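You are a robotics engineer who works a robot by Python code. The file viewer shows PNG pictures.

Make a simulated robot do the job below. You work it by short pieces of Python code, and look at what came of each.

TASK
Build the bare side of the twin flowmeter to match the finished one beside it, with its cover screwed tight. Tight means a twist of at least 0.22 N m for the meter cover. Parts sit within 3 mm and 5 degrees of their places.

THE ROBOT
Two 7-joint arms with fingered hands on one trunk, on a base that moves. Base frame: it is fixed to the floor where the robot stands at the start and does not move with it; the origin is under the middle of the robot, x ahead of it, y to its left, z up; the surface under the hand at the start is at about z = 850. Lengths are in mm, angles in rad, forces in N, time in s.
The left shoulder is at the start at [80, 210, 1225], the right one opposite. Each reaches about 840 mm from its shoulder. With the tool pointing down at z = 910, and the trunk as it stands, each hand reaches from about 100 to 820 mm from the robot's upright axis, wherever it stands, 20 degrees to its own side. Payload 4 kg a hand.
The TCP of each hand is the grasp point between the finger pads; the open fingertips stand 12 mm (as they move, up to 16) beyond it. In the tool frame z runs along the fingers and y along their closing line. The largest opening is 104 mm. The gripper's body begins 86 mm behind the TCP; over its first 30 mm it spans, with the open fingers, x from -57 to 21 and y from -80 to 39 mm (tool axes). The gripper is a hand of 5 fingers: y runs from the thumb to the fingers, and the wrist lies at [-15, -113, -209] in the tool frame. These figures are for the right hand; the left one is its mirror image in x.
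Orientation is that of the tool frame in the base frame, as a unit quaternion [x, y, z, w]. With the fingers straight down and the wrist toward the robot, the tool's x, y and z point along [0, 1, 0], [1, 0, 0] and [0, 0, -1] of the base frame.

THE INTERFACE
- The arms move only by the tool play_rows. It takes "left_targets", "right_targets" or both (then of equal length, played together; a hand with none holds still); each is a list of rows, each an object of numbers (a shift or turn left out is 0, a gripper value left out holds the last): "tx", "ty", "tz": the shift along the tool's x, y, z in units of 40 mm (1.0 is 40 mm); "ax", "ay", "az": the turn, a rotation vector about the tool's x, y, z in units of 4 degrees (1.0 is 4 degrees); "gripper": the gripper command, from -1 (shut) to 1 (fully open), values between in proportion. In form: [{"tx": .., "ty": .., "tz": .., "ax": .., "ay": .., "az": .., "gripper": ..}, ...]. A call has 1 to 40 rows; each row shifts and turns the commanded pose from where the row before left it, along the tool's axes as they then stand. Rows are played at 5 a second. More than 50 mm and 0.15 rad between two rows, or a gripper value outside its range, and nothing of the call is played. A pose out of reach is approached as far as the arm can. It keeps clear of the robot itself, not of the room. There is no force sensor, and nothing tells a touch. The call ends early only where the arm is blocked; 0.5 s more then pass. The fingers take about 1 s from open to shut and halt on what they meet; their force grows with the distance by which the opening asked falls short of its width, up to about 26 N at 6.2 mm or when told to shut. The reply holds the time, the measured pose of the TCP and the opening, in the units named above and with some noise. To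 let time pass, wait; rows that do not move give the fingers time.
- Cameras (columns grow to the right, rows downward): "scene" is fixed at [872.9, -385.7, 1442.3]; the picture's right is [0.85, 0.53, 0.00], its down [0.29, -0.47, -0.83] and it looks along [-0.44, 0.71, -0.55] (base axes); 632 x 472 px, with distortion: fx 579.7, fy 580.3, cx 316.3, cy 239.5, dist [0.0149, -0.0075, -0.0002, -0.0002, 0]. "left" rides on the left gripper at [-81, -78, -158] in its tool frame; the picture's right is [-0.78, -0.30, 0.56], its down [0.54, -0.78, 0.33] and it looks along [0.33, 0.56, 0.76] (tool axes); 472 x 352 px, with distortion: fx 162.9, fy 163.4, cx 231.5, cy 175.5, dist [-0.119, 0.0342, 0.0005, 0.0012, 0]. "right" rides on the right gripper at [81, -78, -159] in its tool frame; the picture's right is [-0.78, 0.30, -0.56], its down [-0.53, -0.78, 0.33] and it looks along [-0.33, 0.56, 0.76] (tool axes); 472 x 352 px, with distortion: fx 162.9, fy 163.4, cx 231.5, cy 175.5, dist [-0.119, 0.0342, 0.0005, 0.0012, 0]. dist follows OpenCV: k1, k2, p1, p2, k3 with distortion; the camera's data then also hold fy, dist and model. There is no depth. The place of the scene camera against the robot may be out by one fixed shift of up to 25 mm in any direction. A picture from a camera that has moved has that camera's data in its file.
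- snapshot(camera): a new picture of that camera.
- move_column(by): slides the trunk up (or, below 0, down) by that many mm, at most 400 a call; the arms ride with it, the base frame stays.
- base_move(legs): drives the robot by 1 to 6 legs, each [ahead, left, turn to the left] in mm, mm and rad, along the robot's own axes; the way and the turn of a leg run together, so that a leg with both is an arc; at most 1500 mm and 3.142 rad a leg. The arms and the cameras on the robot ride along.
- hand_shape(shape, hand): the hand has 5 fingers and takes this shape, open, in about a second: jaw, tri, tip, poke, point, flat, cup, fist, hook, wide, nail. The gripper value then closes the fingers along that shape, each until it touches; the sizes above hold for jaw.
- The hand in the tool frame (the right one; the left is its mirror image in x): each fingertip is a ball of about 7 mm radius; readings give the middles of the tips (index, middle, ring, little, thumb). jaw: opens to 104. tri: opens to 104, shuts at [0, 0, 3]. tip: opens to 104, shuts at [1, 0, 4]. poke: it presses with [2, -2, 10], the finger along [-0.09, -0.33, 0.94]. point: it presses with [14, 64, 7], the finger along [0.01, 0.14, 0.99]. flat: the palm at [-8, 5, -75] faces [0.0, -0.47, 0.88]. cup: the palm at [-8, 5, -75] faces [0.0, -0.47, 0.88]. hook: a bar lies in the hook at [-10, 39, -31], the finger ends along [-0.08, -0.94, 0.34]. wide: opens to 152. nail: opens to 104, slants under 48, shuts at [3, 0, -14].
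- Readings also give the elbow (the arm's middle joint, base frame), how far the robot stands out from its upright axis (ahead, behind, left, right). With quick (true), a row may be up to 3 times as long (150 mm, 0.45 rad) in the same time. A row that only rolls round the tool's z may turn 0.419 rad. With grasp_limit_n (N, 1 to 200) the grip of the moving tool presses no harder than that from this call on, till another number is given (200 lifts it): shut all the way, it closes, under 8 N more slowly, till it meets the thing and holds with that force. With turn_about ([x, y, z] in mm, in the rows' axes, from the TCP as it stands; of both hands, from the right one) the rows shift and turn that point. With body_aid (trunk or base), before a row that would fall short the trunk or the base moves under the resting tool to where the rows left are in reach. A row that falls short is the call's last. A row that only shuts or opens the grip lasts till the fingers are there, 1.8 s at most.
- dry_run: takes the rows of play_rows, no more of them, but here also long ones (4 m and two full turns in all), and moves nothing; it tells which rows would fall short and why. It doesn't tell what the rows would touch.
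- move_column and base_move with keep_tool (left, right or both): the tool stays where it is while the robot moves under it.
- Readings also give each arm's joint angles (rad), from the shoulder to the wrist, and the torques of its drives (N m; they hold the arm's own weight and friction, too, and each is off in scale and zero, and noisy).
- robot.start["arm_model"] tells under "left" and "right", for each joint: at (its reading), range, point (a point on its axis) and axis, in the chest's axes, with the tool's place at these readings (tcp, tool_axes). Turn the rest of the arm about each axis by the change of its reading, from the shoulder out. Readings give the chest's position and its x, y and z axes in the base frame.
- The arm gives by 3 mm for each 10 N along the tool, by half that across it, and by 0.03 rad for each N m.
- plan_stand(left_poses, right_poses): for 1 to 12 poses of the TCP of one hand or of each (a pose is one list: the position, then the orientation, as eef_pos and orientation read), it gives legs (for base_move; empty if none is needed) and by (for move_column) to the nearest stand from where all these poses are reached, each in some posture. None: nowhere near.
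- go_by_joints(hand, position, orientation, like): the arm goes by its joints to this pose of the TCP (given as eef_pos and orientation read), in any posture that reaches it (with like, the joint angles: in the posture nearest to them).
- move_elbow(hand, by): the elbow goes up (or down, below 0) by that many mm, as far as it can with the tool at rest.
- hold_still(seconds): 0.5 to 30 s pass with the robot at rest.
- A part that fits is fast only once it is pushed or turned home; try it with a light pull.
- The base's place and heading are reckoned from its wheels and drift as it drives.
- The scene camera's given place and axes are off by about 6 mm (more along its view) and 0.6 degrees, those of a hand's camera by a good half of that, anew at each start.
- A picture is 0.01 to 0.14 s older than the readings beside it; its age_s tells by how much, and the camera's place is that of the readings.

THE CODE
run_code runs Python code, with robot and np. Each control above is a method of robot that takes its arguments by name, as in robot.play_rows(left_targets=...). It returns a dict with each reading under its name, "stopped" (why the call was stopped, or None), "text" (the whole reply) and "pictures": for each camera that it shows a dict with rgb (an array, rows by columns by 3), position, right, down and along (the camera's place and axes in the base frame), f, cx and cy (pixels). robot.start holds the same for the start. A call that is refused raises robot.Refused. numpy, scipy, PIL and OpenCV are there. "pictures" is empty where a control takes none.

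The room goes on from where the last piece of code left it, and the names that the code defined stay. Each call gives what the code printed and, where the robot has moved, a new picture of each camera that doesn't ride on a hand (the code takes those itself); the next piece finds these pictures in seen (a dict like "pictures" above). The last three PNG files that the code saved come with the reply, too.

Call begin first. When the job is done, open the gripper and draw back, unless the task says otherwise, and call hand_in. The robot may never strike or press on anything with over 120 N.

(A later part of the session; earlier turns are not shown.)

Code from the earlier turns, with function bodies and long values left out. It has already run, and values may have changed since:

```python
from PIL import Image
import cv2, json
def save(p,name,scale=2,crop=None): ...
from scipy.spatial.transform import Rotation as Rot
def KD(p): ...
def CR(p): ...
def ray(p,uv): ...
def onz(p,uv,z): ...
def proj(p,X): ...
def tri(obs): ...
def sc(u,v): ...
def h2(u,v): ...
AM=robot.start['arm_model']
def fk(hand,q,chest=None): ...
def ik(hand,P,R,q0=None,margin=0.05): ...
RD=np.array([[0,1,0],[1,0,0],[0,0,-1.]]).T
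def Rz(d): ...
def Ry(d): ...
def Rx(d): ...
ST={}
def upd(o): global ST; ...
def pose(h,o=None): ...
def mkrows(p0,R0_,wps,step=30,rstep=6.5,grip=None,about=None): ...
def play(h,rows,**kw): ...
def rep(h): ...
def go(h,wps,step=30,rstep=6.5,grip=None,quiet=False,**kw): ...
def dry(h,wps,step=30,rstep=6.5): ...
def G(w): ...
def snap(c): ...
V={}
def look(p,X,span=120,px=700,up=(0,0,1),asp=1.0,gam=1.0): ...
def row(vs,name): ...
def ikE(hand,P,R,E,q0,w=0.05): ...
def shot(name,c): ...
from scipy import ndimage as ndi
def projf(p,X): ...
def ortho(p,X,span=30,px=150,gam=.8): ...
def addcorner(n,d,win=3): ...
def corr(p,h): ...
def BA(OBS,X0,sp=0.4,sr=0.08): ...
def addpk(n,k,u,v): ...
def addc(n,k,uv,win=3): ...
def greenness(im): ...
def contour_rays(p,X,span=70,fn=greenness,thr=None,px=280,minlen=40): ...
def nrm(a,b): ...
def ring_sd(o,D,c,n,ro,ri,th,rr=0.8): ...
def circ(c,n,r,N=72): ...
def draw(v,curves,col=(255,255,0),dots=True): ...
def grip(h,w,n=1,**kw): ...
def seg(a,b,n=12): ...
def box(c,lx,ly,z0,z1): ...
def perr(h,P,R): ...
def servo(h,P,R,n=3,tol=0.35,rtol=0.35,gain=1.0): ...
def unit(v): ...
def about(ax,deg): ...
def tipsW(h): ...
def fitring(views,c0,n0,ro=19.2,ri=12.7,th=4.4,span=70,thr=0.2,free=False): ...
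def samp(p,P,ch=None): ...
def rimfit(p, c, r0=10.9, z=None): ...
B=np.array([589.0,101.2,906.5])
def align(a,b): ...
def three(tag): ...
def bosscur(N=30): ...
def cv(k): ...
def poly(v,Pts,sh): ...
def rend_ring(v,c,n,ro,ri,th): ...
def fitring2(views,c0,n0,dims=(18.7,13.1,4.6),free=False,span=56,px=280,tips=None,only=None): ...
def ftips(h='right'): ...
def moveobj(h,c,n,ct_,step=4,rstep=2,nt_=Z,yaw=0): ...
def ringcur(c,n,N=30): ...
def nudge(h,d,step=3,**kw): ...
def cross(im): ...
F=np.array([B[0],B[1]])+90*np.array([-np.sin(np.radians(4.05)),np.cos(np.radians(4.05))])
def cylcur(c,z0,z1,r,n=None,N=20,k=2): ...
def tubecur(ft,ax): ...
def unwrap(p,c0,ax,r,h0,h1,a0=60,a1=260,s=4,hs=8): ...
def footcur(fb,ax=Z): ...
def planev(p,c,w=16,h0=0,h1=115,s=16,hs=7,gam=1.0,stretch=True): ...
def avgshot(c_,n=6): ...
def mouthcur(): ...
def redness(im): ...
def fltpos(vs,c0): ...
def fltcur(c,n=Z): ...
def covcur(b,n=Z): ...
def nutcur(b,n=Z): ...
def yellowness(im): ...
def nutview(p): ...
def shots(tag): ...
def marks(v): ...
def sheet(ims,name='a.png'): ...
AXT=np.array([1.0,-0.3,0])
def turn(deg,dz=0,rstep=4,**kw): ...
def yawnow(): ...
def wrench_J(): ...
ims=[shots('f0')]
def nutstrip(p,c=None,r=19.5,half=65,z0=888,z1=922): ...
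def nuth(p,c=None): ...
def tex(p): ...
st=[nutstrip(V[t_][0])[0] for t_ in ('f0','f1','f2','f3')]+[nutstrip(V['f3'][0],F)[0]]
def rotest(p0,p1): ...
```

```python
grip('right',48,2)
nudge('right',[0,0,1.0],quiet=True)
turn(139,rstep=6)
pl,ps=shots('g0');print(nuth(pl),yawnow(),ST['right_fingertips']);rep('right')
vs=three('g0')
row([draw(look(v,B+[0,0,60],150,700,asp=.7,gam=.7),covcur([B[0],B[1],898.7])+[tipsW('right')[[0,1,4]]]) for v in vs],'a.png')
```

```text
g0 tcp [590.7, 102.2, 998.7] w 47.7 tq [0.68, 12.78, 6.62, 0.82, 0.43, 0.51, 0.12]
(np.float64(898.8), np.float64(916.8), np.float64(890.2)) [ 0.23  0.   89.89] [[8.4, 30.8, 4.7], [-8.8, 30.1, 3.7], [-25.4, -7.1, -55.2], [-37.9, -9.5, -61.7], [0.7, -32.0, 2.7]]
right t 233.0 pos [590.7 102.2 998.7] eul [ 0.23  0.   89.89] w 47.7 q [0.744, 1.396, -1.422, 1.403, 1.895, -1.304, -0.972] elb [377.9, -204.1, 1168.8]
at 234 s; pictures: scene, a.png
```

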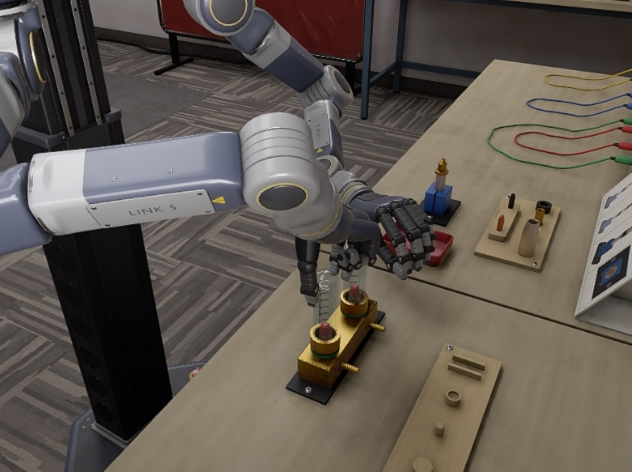

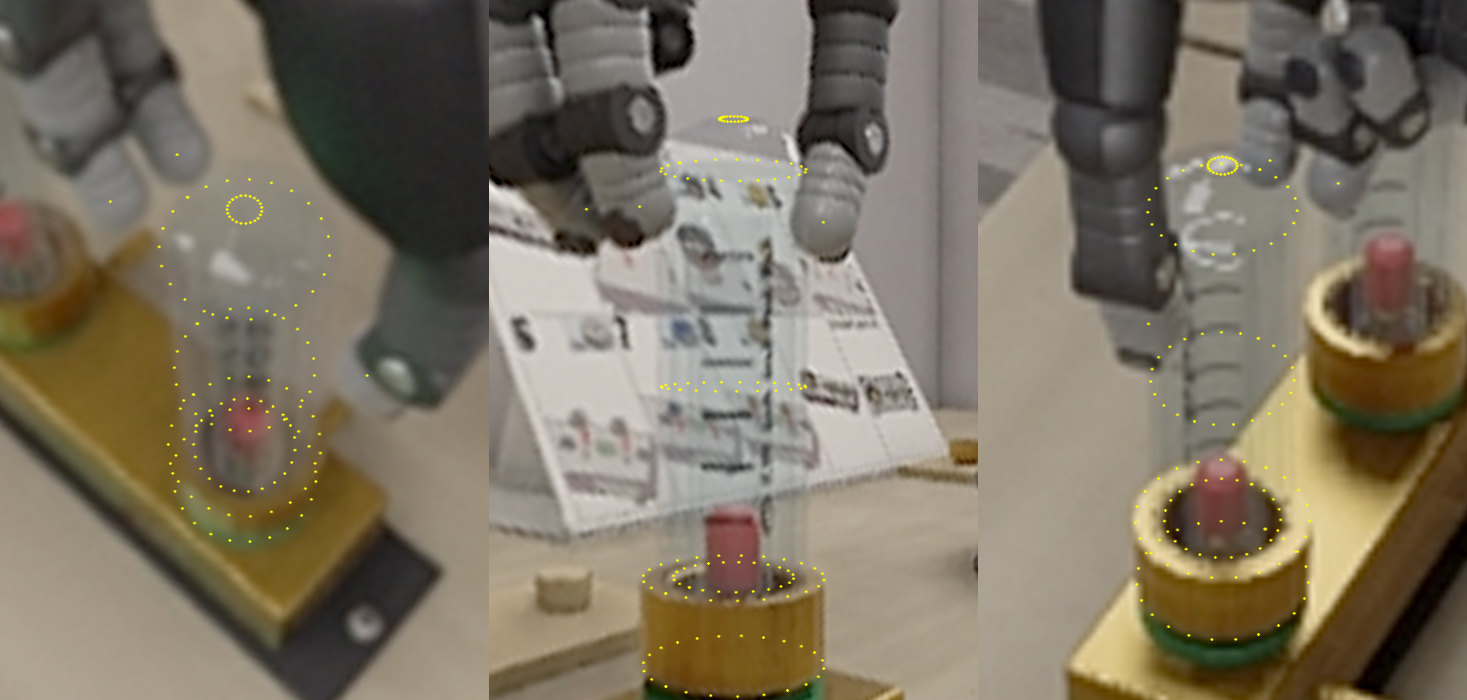

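```python
nudge('right',[-0.8,-0.7,0],quiet=True)
def hh(tag):
    pl,ps=shots(tag);print('   nut',[float(x) for x in nuth(pl)],'eul',yawnow());return pl,ps
grip('right',36,1);grip('right',None,2,grasp_limit_n=18)
nudge('right',[0,0,-0.8],quiet=True)
ims=[hh('h0')]
for i in range(3):
    turn(-46.5,-0.2);ims.append(hh('h%d'%(i+1)))
sheet(ims)
```

```text
h0 tcp [590.3, 101.2, 997.5] w 23.8 tq [0.44, 12.17, 6.04, 0.75, 0.44, 0.19, 0.07]
   nut [898.8, 916.7, 890.1] eul [ 0.11  0.   89.89]
h1 tcp [589.9, 100.6, 997.5] w 22.7 tq [0.57, 10.49, 6.16, 0.45, 0.0, 0.59, 0.04]
   nut [898.6, 916.5, 890.1] eul [ 0.36  0.03 43.74]
h2 tcp [587.7, 100.4, 996.2] w 22.2 tq [0.78, 10.35, 4.68, 0.57, -0.01, -0.44, -0.02]
   nut [898.4, 916.3, 890.1] eul [ 0.34 -0.48 -3.08]
h3 tcp [587.5, 100.4, 997.1] w 21.8 tq [0.48, 10.89, 4.62, 0.26, 0.13, -0.85, -0.08]
   nut [898.2, 916.1, 890.1] eul [ -0.02  -0.72 -49.25]
at 248 s; pictures: scene, a.png
```

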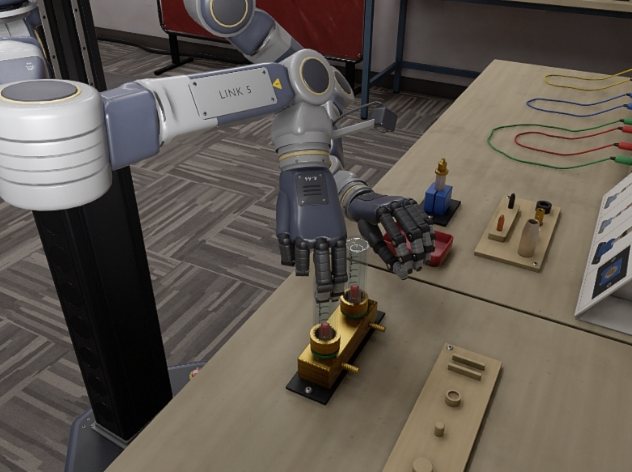

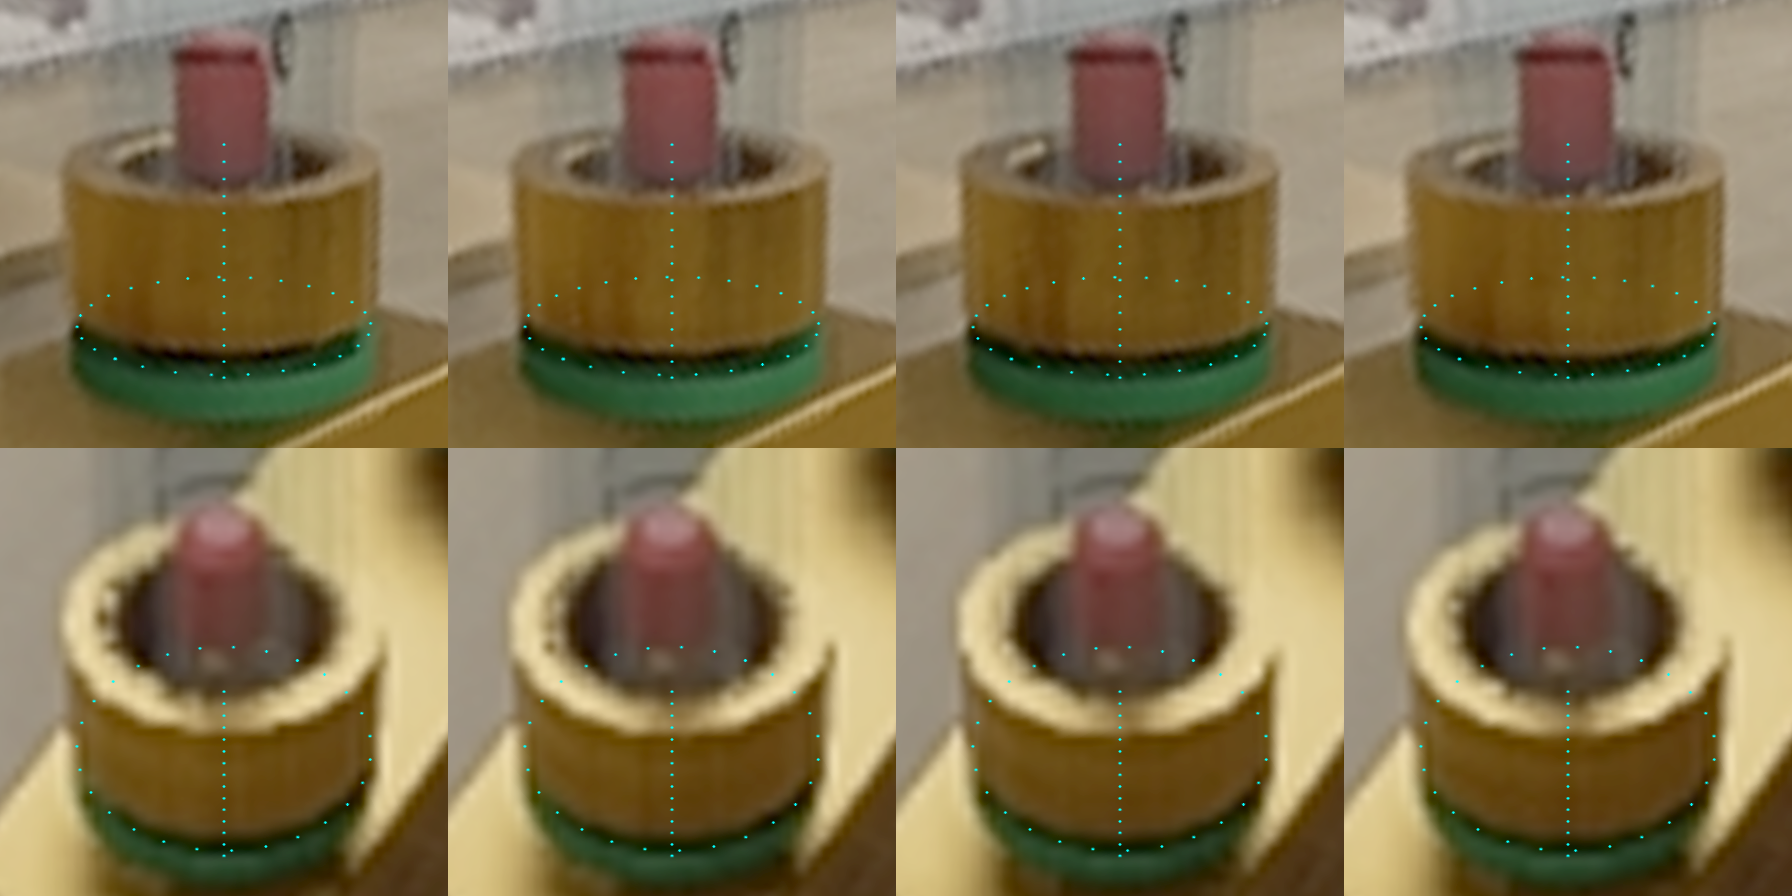

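```python
def tq(n=4):
    a=[]
    for i in range(n): upd(robot.hold_still(seconds=0.5));a.append(ST['right_joint torques'])
    return np.array(a)
def wr(dt):
    J=wrench_J();W=1/np.array([.5,.5,.4,.4,.1,.1,.04])
    A=np.vstack([J*W[:,None],np.diag([0.02,0.02,0.02,4,4,0.3])]);x=np.linalg.lstsq(A,np.r_[dt*W,np.zeros(6)],rcond=None)[0];return x
t1=tq();P1,R1=pose('right')
grip('right',48,2);t0_=tq();P0_,R0__=pose('right')
print(t1,t0_,sep='\n');x=wr(t1.mean(0)-t0_.mean(0));print('wrench on cover',x,'tool',R1.T@x[:3],'springback',P0_-P1,P0_)
vs=three('h4')
row([draw(look(v,B+[0,0,95],90,560,gam=.7),covcur([B[0],B[1],898.2])+[tipsW('right')[[0,1,4]]]) for v in vs],'a.png')
```

```text
[[ 0.48 11.    4.74  0.45  0.15 -0.83 -0.08]
 [ 0.55 10.9   4.61  0.4   0.16 -0.86 -0.1 ]
 [ 0.64 10.93  4.62  0.33  0.15 -0.86 -0.12]
 [ 0.54 10.73  4.71  0.38  0.14 -0.86 -0.14]]
[[ 0.6  12.37  5.77 -0.19 -0.48 -0.55  0.04]
 [ 0.76 12.26  5.64 -0.19 -0.48 -0.55  0.06]
 [ 0.53 12.39  5.73 -0.2  -0.49 -0.55  0.06]
 [ 0.62 12.17  5.71 -0.15 -0.47 -0.53  0.06]]
wrench on cover [-2.51 -0.92 -2.49 -0.08 -0.07  0.05] tool [-2.51 -0.96  2.48] springback [-0.8 -0.5 -1.1] [586.7 100.  996. ]
at 255 s; pictures: scene, a.png
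```

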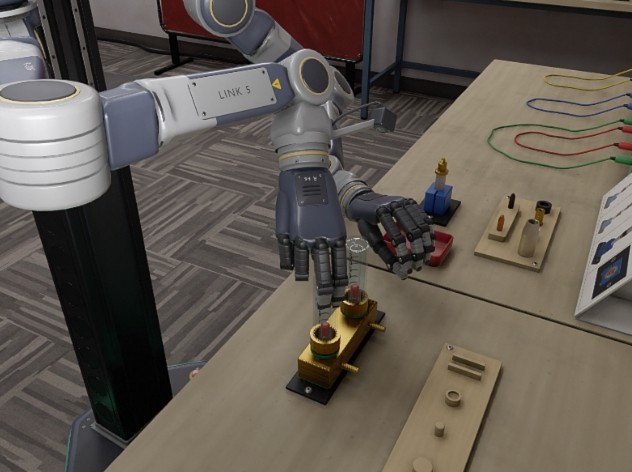

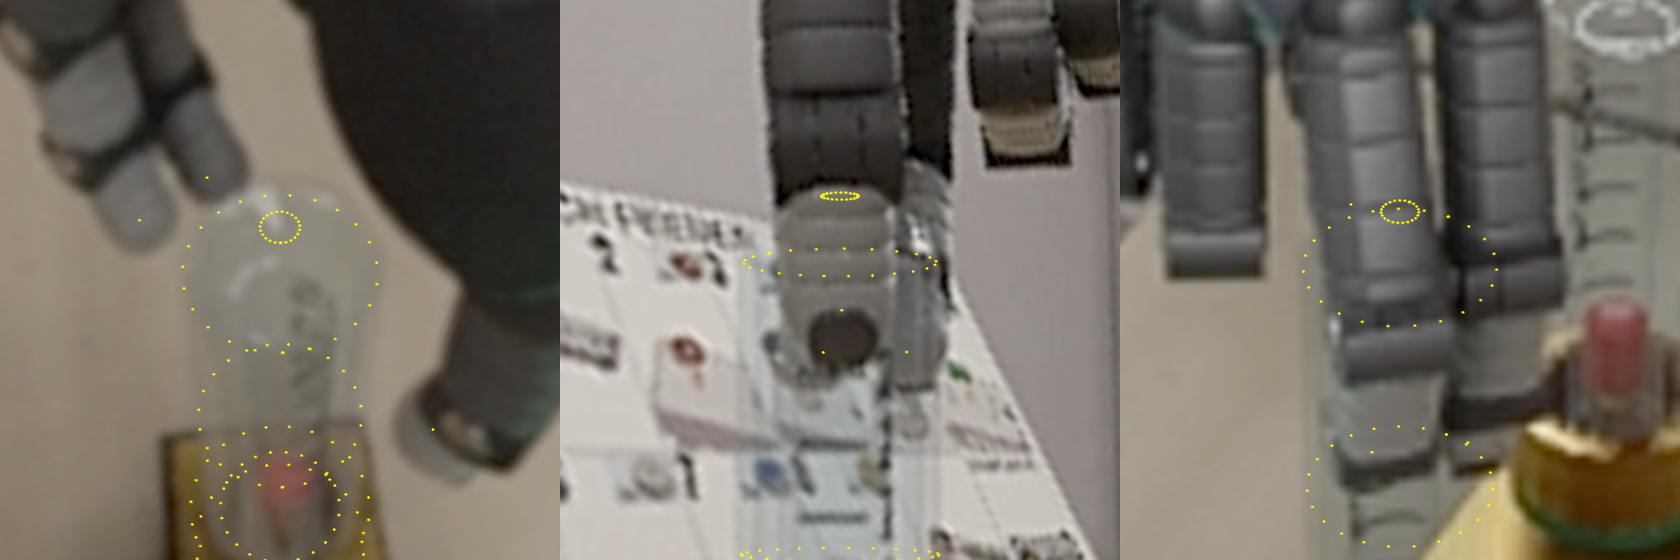

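```python
AXT=np.array([0.1,0,0])
nudge('right',[1.4,1.0,0.5],quiet=True)
def back(to=90):
    turn(to-yawnow()[2],rstep=6);upd(robot.hold_still(seconds=0.5))
    P,R=pose('right');Rt=Rz(to)@RD;Pt=np.array([B[0],B[1],997.0])-Rt@np.array([0.3,0.3,0])
    d,a=perr('right',Pt,Rt);print('back err',d,a)
    go('right',[(P+0.6*d,Rot.from_rotvec(np.radians(a*.7)).as_matrix()@R)],quiet=True)
ims=[];last=898.2
for k in range(3):
    back(90)
    grip('right',36,1);grip('right',None,2,grasp_limit_n=18)
    o=turn(-140,-0.9)
    ims.append(hh('i%d'%k));z=nuth(ims[-1][0])[0]
    grip('right',48,2)
    if o['stopped'] or last-z<0.35: print('check');break
    last=z
sheet(ims)
```

```text
back err [ 1.2 -0.1 -1.7] [-0.69 -0.11 -0.  ]
i0 tcp [589.8, 101.6, 996.2] w 23.7 tq [1.17, 13.48, 5.74, -0.84, -0.76, -0.8, 0.13]
   nut [897.6, 915.5, 890.1] eul [ -0.51  -0.06 -50.01]
back err [-0.1  0.5  1.2] [-0.11  0.8   0.46]
i1 tcp [589.5, 101.3, 997.2] w 24.0 tq [1.46, 12.51, 5.07, -0.66, -0.38, -1.36, 0.02]
   nut [897.0, 915.0, 890.2] eul [ -0.66  -0.13 -49.87]
back err [ 0.7 -0.6  0.4] [-0.46  0.69 -0.11]
i2 tcp [589.3, 101.9, 997.4] w 23.1 tq [1.77, 13.05, 4.99, -0.68, -0.43, -1.42, -0.04]
   nut [896.6, 914.3, 890.2] eul [ -0.44  -0.21 -50.12]
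at 311 s; pictures: scene, a.png
```

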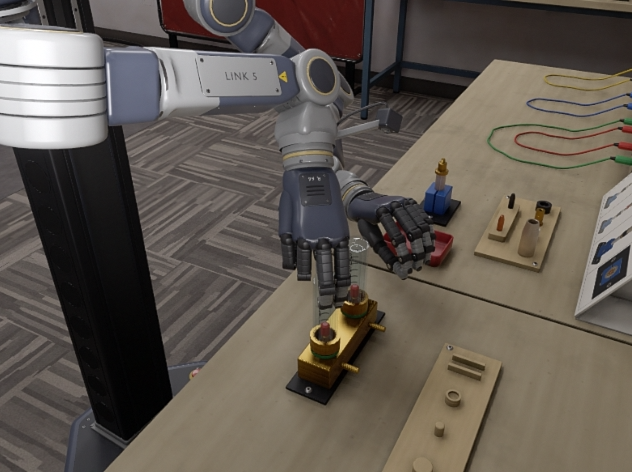

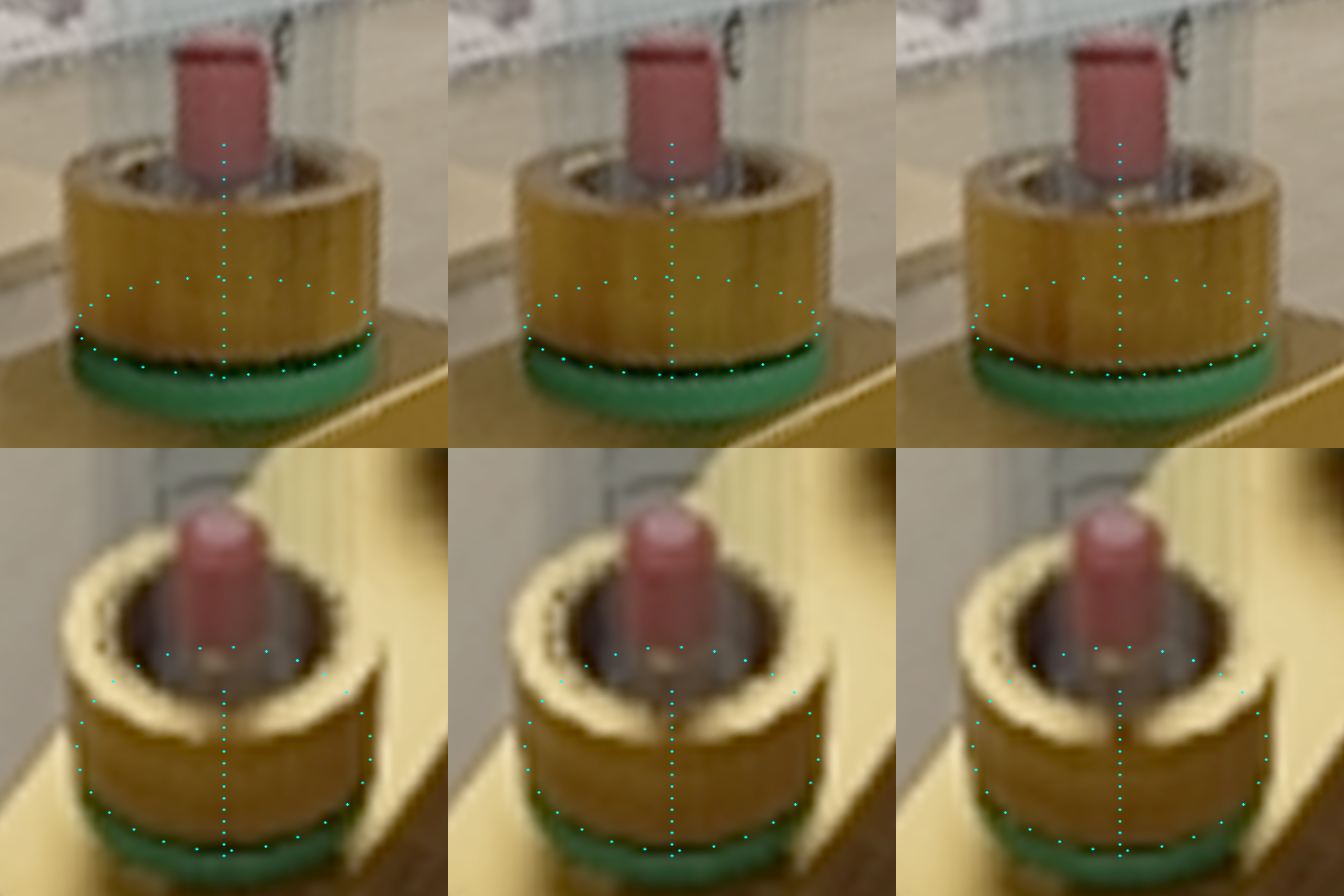

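```python
rep('right')
back(90);rep('right')
grip('right',36,1);grip('right',None,2,grasp_limit_n=18)
ims=[hh('j0')]
def same(p0,p1):
    a=nutstrip(p0,z0=900,z1=912)[0].mean(-1);b=nutstrip(p1,z0=900,z1=912)[0].mean(-1)
    a=a/a.mean();b=b/b.mean();return round(float(np.std((a-b).mean(0))),4)
for i in range(5):
    turn(-28,-0.18);ims.append(hh('j%d'%(i+1)));print('   diff',same(ims[-2][0],ims[-1][0]),ST['right_fingertips'][0],ST['right_fingertips'][1],ST['right_fingertips'][4])
sheet(ims[-3:]);rep('right')
```

```text
right t 311.3 pos [589.2 101.5 997.6] eul [ -0.59  -0.27 -50.12] w 47.9 q [0.34, 1.724, -1.775, 1.667, 1.18, -1.74, 2.183] elb [442.4, -108.4, 1272.3]
back err [-0.3  0.7 -0.3] [-0.57  0.69 -0.23]
right t 317.4 pos [589.3 100.  997.7] eul [-0.46  0.11 89.88] w 47.9 q [0.763, 1.464, -1.522, 1.419, 1.983, -1.216, -1.007] elb [374.0, -212.7, 1197.8]
j0 tcp [589.5, 101.8, 996.5] w 26.4 tq [0.64, 12.53, 6.78, 0.35, 0.42, 0.46, 0.06]
   nut [896.4, 914.1, 889.9] eul [-0.46  0.23 89.88]
j1 tcp [589.1, 102.1, 996.7] w 25.8 tq [1.51, 11.79, 7.43, -0.67, -0.06, 0.83, -0.06]
   nut [896.3, 914.0, 890.0] eul [ 0.14 -0.08 61.98]
   diff 0.0818 [8.5, 19.4, 4.3] [-9.2, 19.2, 4.0] [0.1, -19.6, 1.1]
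j2 tcp [588.9, 102.5, 997.6] w 23.4 tq [1.23, 11.48, 7.59, -1.12, -0.57, 0.92, 0.03]
   nut [896.3, 913.9, 889.9] eul [-0.31  0.1  34.21]
   diff 0.087 [9.8, 18.7, 3.9] [-9.2, 19.2, 4.0] [0.3, -20.6, 3.8]
j3 tcp [589.1, 102.5, 997.6] w 23.6 tq [1.42, 12.13, 6.85, -1.32, -0.93, -0.04, 0.06]
   nut [896.2, 913.7, 889.9] eul [-0.09 -0.24  6.16]
   diff 0.0726 [9.8, 18.7, 3.9] [-9.2, 19.2, 4.0] [0.3, -20.6, 3.8]
j4 tcp [589.2, 102.5, 997.6] w 24.0 tq [1.64, 12.53, 6.02, -0.65, -0.79, -0.79, 0.03]
   nut [895.7, 913.2, 889.4] eul [ -0.32  -0.06 -21.86]
   diff 0.0968 [8.1, 18.7, 3.7] [-8.7, 18.6, 4.5] [0.3, -20.6, 3.8]
j5 tcp [589.1, 102.8, 996.3] w 24.9 tq [1.55, 12.95, 5.65, -0.59, -0.67, -0.97, 0.07]
   nut [895.7, 913.2, 889.7] eul [ -0.36   0.01 -49.76]
   diff 0.0794 [9.4, 17.8, 4.2] [-9.0, 18.6, 4.2] [-1.5, -19.2, 3.9]
right t 331.9 pos [589.1 102.8 996.3] eul [ -0.36   0.01 -49.76] w 24.9 q [0.356, 1.635, -1.717, 1.669, 1.091, -1.794, 2.157] elb [446.2, -113.3, 1252.6]
at 332 s; pictures: scene, a.png
```

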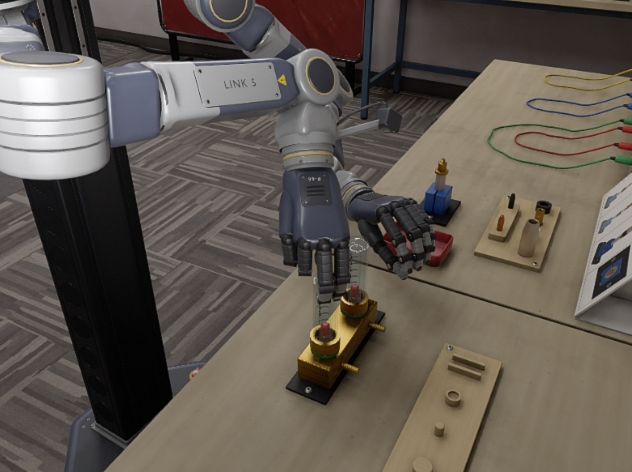

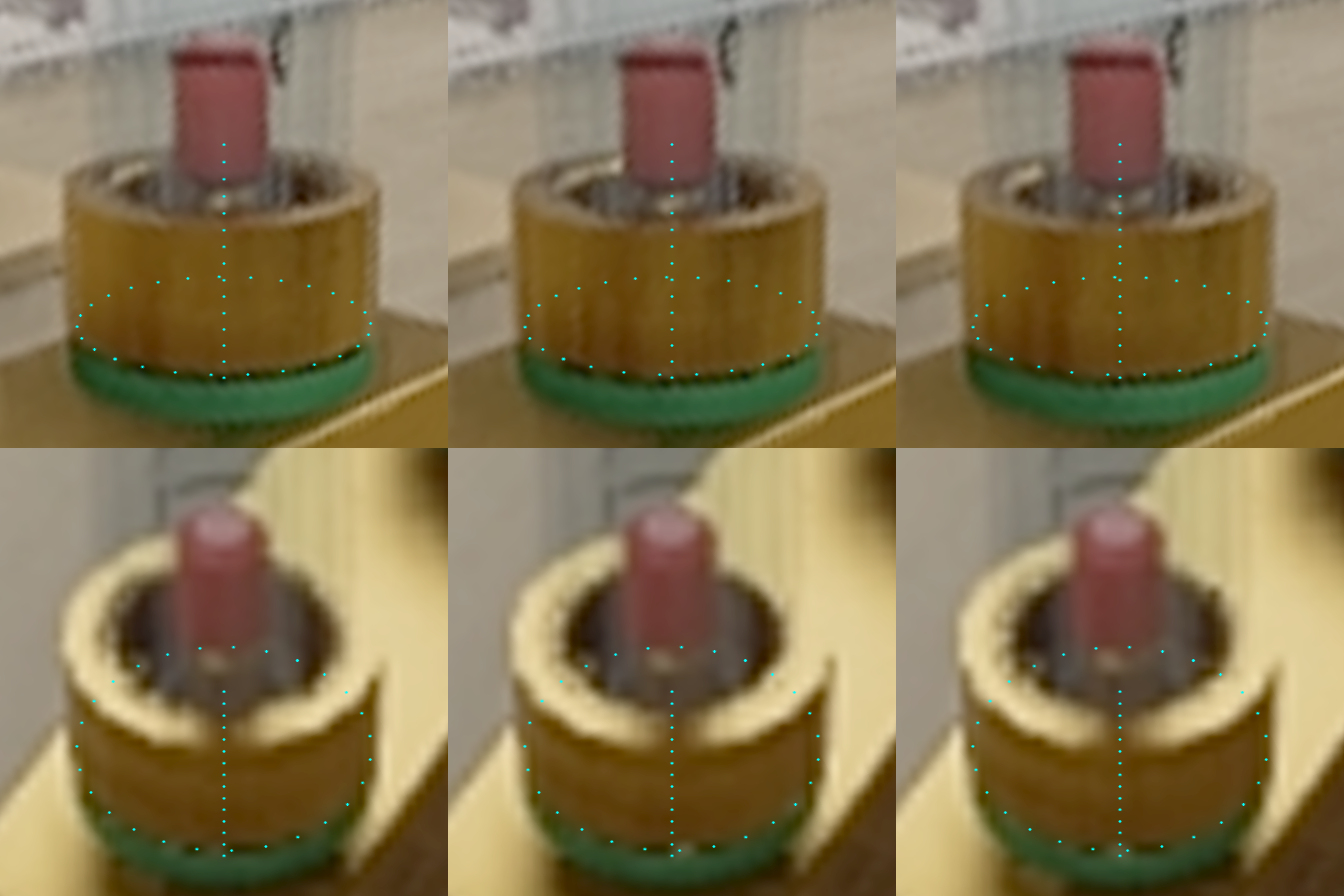

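```python
grip('right',48,2)
back(90)
grip('right',36,1);grip('right',None,2,grasp_limit_n=18)
ims=[hh('k0')]
def step(tag,deg):
    turn(-deg,-deg/240.,rstep=3);pl=avgshot('left',3)
    t=tq(2).mean(0);pl=avgshot('left',3);ps=avgshot('scene',1);V[tag]=(pl,ps);ims.append((pl,ps));z=nuth(pl)
    d=same(ims[-2][0],pl);T=np.array(ST['right_fingertips'])[[0,1,4]]
    print(tag,'yaw %.1f'%yawnow()[2],'h %.1f'%(z[1]-z[2]),'diff',d,'tq',t,'w',ST['right_width'],'tips',T[:,:2].ravel());return d,t
for i in range(10):
    d,t=step('k%d'%(i+1),14)
    if d<0.025 or t[6]>0.33: break
sheet(ims[-3:])
```

```text
back err [-0.5 -2.  -0.6] [-0.23  0.57  0.46]
k0 tcp [587.9, 100.5, 996.9] w 23.1 tq [-0.35, 12.37, 7.55, 0.81, 0.78, 0.92, 0.11]
   nut [895.7, 913.2, 889.6] eul [ 0.    0.23 90.11]
k1 yaw 76.1 h 23.5 diff 0.0816 tq [-0.1  11.84  7.9   0.4   0.49  1.35  0.08] w 23.1 tips [  8.9  18.8  -9.   19.7  -0.6 -19.2]
k2 yaw 61.9 h 23.5 diff 0.0528 tq [ 0.15 11.71  8.43 -0.12  0.2   1.67  0.06] w 23.9 tips [  7.7  19.8 -10.1  18.5   2.2 -19.2]
k3 yaw 48.2 h 23.5 diff 0.0957 tq [ 1.29 12.06  8.18 -1.21 -0.36  1.52  0.03] w 23.5 tips [  8.1  19.6 -10.1  18.5   0.6 -19.1]
k4 yaw 34.2 h 23.5 diff 0.081 tq [ 1.61 12.09  7.75 -1.84 -0.73  0.97  0.01] w 24.1 tips [  8.9  19.1  -9.1  19.5  -0.2 -19.2]
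k5 yaw 20.2 h 23.4 diff 0.075 tq [ 1.27 12.19  7.71 -1.77 -0.94  0.64  0.06] w 24.0 tips [  8.9  19.1  -9.1  19.   -0.2 -19.2]
k6 yaw 6.0 h 23.3 diff 0.0843 tq [ 1.46 12.12  7.12 -1.09 -0.91  0.01  0.04] w 23.9 tips [  8.9  19.1  -9.1  19.    1.1 -19.1]
k7 yaw -7.9 h 23.2 diff 0.0713 tq [ 1.69 12.31  6.28 -0.96 -0.92 -0.56  0.03] w 23.9 tips [  8.9  19.1  -9.1  19.    1.1 -19.1]
k8 yaw -22.0 h 23.3 diff 0.0828 tq [ 1.44 12.37  6.28 -0.96 -1.02 -0.56  0.08] w 23.9 tips [  8.9  19.1  -9.1  19.    1.1 -19.1]
k9 yaw -35.6 h 23.0 diff 0.096 tq [ 1.46 12.99  5.72 -0.82 -0.83 -0.8   0.08] w 23.9 tips [  8.9  19.1  -9.1  19.    0.9 -19.4]
k10 yaw -49.8 h 23.1 diff 0.0656 tq [ 2.17 13.09  5.06 -0.57 -0.64 -1.56  0.03] w 23.9 tips [  8.9  19.1  -9.1  19.    0.9 -19.4]
at 367 s; pictures: scene, a.png
```

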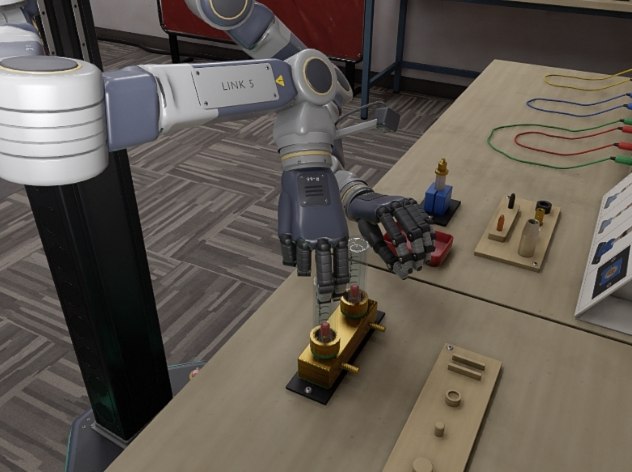

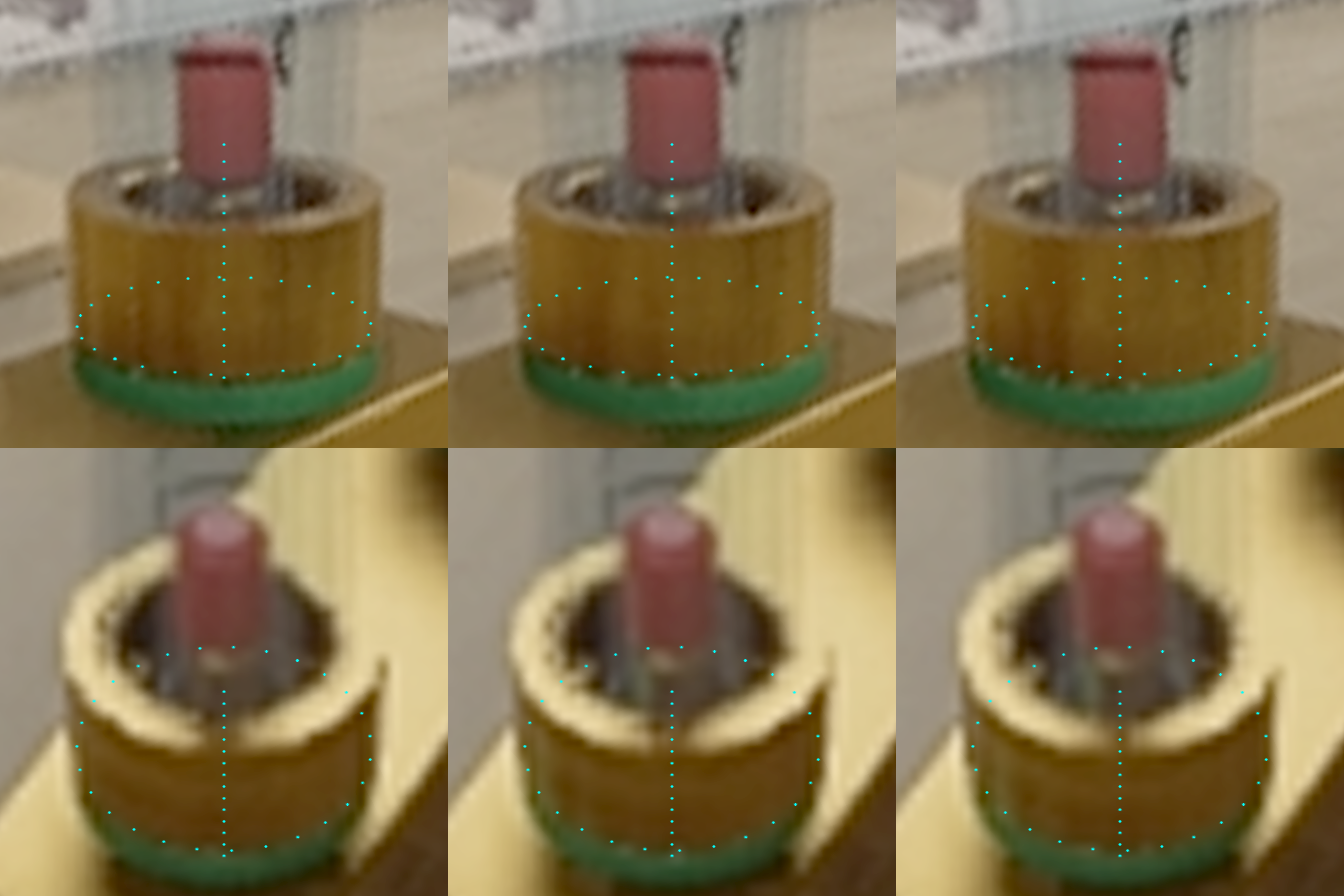

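```python
grip('right',48,2)
back(90)
grip('right',36,1);grip('right',None,2,grasp_limit_n=18)
ims=[hh('m0')]
for i in range(10):
    d,t=step('m%d'%(i+1),14)
    if d<0.025 or t[6]>0.33: break
sheet(ims[-3:])
```

```text
back err [ 0.7  0.9 -0.4] [-0.11 -0.11  0.23]
m0 tcp [589.5, 101.1, 996.7] w 24.1 tq [1.1, 12.36, 7.21, -0.02, 0.36, 0.41, -0.01]
   nut [894.9, 911.9, 888.7] eul [-0.12  0.34 89.54]
m1 yaw 76.0 h 23.1 diff 0.081 tq [ 0.47 11.86  7.29  0.43  0.51  0.54  0.14] w 23.1 tips [  9.1  20.7  -9.3  19.   -1.2 -18.4]
m2 yaw 61.8 h 23.0 diff 0.0716 tq [-0.45 11.16  7.71  0.33  0.45  1.34  0.18] w 22.4 tips [  9.1  19.3  -8.7  18.    0.1 -19.7]
m3 yaw 48.1 h 22.9 diff 0.1 tq [-0.38 10.97  7.94 -0.38  0.04  1.68  0.15] w 22.4 tips [  9.1  19.3  -8.7  18.   -0.1 -19.2]
m4 yaw 34.1 h 22.8 diff 0.0902 tq [-0.62 10.7   7.77 -0.55 -0.11  1.62  0.22] w 22.4 tips [  9.1  19.3  -8.7  18.   -1.5 -20.1]
m5 yaw 19.6 h 22.7 diff 0.0724 tq [-0.31 11.28  8.1  -1.35 -0.65  1.33  0.23] w 21.7 tips [  7.7  19.1  -8.7  17.3  -0.3 -20.2]
m6 yaw 5.8 h 22.9 diff 0.0979 tq [ 0.48 11.57  7.25 -1.3  -0.82  0.53  0.2 ] w 21.6 tips [  7.7  19.1  -8.7  17.3  -1.6 -20.2]
m7 yaw -7.9 h 22.8 diff 0.0863 tq [ 0.83 11.8   6.86 -1.25 -0.93  0.09  0.17] w 21.6 tips [  9.5  18.7  -9.1  19.4  -0.7 -20.7]
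m8 yaw -21.9 h 22.8 diff 0.0817 tq [ 0.8  12.64  6.48 -1.43 -0.93 -0.33  0.23] w 21.3 tips [  9.5  18.7 -10.   18.6   0.2 -19.4]
m9 yaw -35.9 h 22.7 diff 0.0896 tq [ 0.84 13.04  6.53 -1.6  -1.04 -0.3   0.39] w 21.8 tips [  9.6  19.7 -10.   18.6  -0.9 -19.6]
at 400 s; pictures: scene, a.png
```

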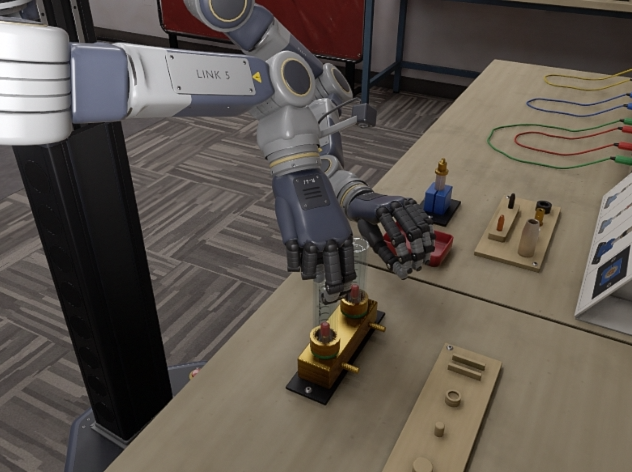

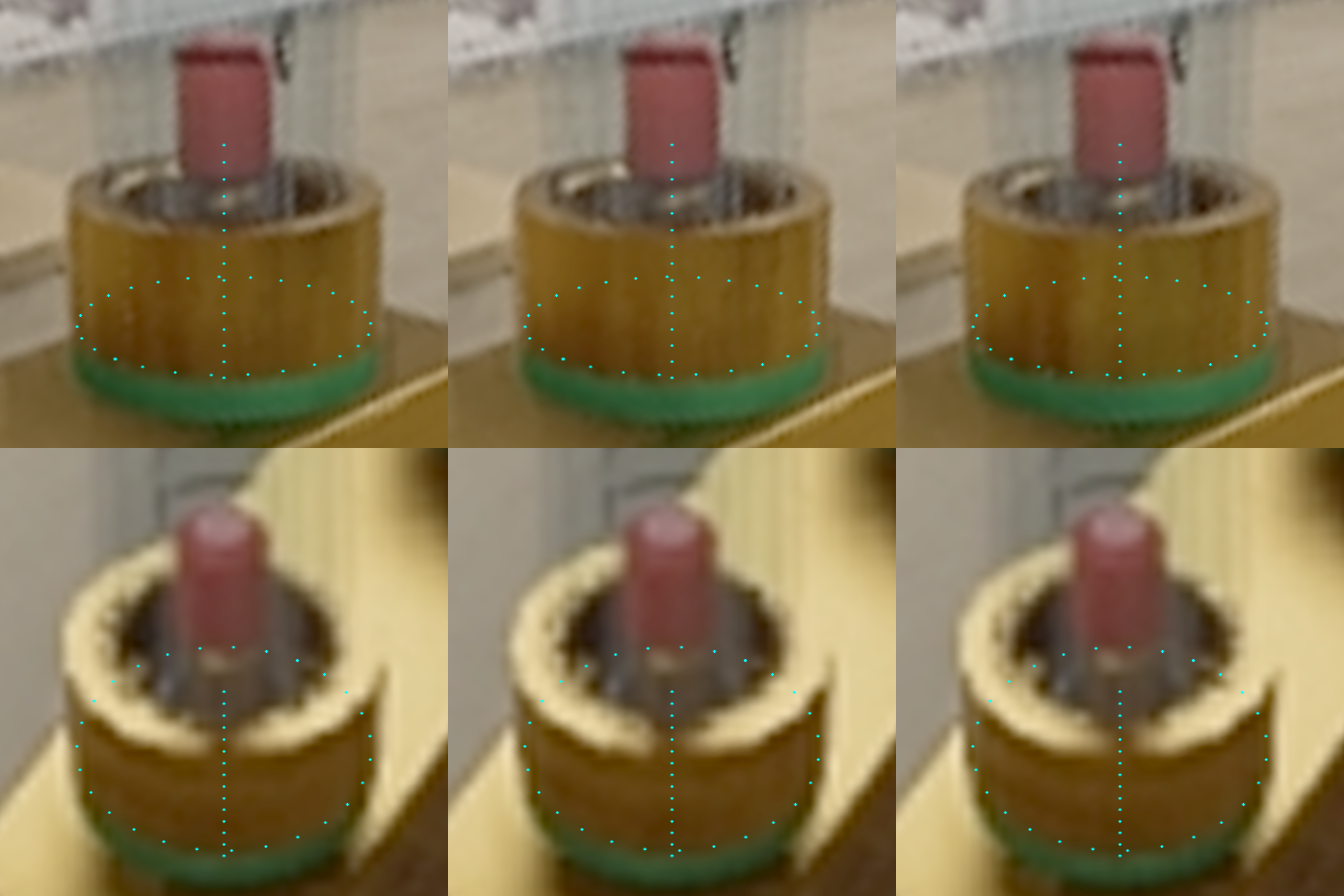

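```python
t1=tq(5);P1,R1=pose('right');y1=yawnow()
grip('right',48,2);t0_=tq(5);P0_,R0__=pose('right')
print(t1.mean(0),t0_.mean(0),sep='\n');x=wr(t1.mean(0)-t0_.mean(0));print('wrench on cover',x,'springback',P0_-P1,yawnow()-y1)
kk=np.array([1.46,12.99,5.72,-0.82,-0.83,-0.8,0.08]);print('vs free-turning stroke',wr(t1.mean(0)-kk))
pl=avgshot('left');ps=avgshot('scene')
row([planev(pl,F),planev(pl,B),planev(V['e4'][0],B)],'a.png')
```

```text
[ 0.78 13.1   6.58 -1.52 -1.07 -0.21  0.41]
[ 0.65 11.98  5.6  -0.6  -0.53 -0.46  0.06]
wrench on cover [ 2.45  1.26  1.8   0.07  0.04 -0.27] springback [ 0.5 -0.4 -0.2] [ 0.2  -0.1  -0.36]
vs free-turning stroke [ 2.34  2.78 -0.23  0.    0.07 -0.29]
az 155.7
az 134.6
az 134.7
at 407 s; pictures: scene, a.png
```

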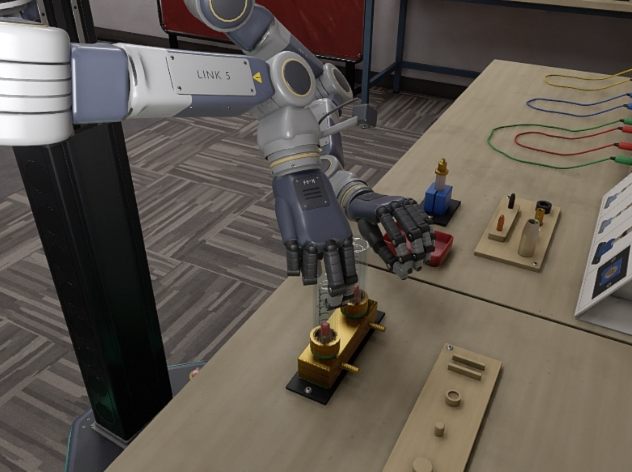

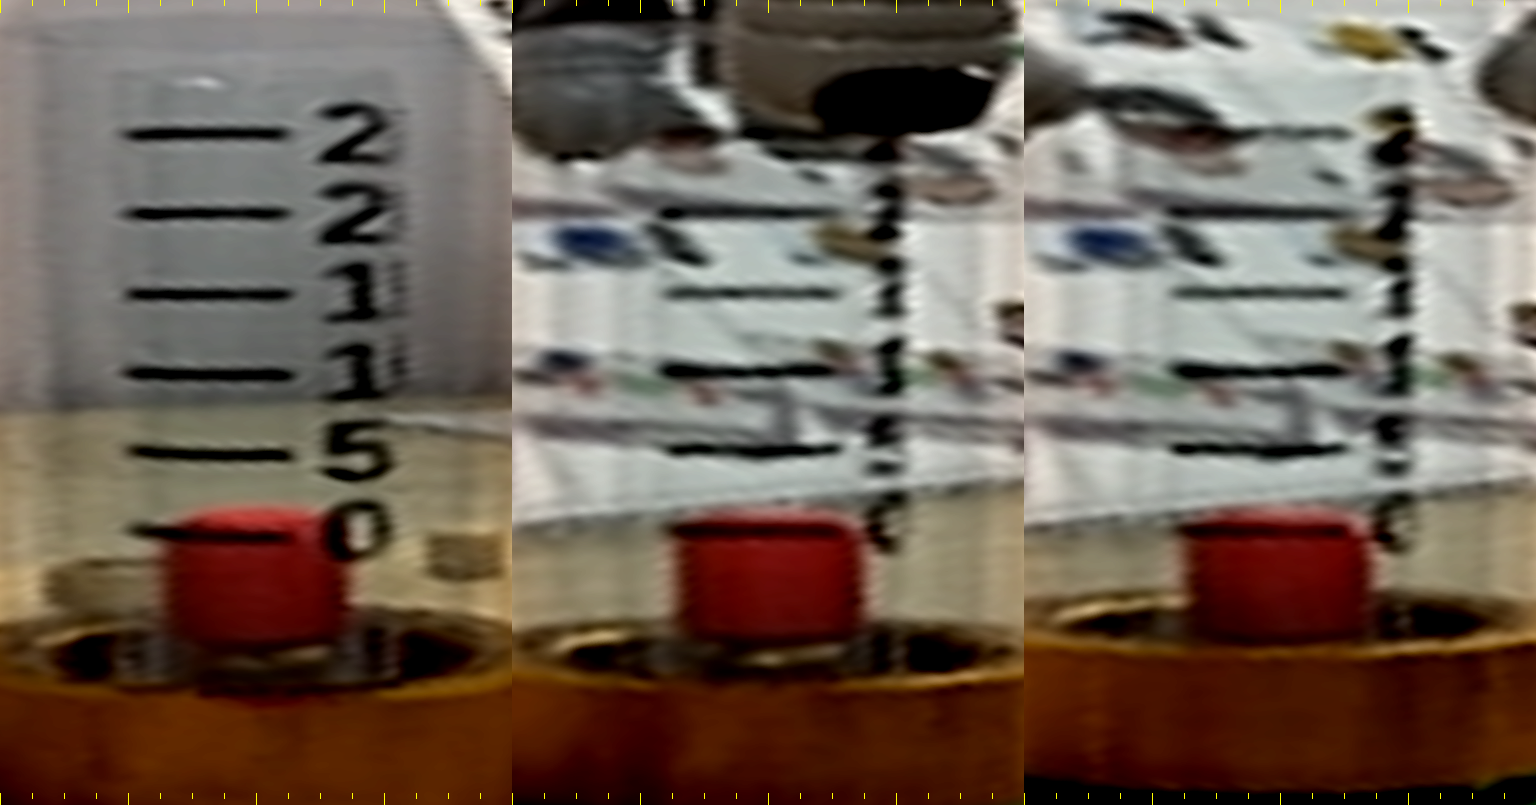

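```python
back(30)
turn(-5,0,rstep=3);tb=tq(4).mean(0);print('open',tb)
grip('right',36,1);grip('right',None,3,grasp_limit_n=200)
tg=tq(3).mean(0);print('gripped',tg,wr(tg-tb))
ims=[hh('n0')]
for i in range(6):
    d,t=step('n%d'%(i+1),4);x=wr(t-tb);print('     wrench',x,'diff from start',same(ims[0][0],ims[-1][0]))
    if -x[5]>0.38: break
sheet([ims[0]]+ims[-2:])
```

```text
back err [-0.91 -0.11 -0.3 ] [-0.27 -0.24 -0.1 ]
open [ 0.68 10.8   6.47 -0.7  -0.31  0.57  0.05]
gripped [ 0.26 11.11  7.36 -0.89 -0.44  1.02  0.07] [1.07 1.13 1.32 0.02 0.02 0.06]
n0 tcp [589.2, 100.1, 996.2] w 22.1 tq [0.19, 11.22, 7.42, -0.95, -0.43, 1.01, 0.07]
   nut [893.8, 912.7, 889.9] eul [ 0.04  0.16 25.  ]
n1 yaw 21.2 h 22.6 diff 0.0132 tq [ 0.42 10.82  6.5  -1.16 -0.54  0.79  0.09] w 21.7 tips [ 10.4  19.1  -7.9  20.5  -0.6 -18.6]
     wrench [ 2.14  1.12 -1.33 -0.01 -0.04 -0.03] diff from start 0.0132
n2 yaw 17.0 h 22.6 diff 0.0183 tq [ 1.6  11.89  6.53 -1.56 -0.57  0.15  0.11] w 21.7 tips [  9.3  19.5  -9.   20.2  -1.  -19.3]
     wrench [ 0.35 -2.06  1.87 -0.02  0.01 -0.15] diff from start 0.0248
n3 yaw 13.6 h 22.7 diff 0.0361 tq [ 1.54 11.86  6.62 -1.52 -0.68  0.    0.23] w 21.6 tips [  9.3  19.5  -8.   19.4  -0.4 -18.8]
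     wrench [ 0.33 -1.73  1.99 -0.12 -0.11 -0.38] diff from start 0.0434
n4 yaw 9.8 h 22.7 diff 0.0828 tq [ 1.67 11.95  6.49 -1.29 -0.62 -0.17  0.25] w 21.9 tips [  8.3  19.3  -8.   19.4   0.6 -19.3]
     wrench [-0.62 -2.19  2.52 -0.13 -0.14 -0.44] diff from start 0.0931
at 426 s; pictures: scene, a.png
```

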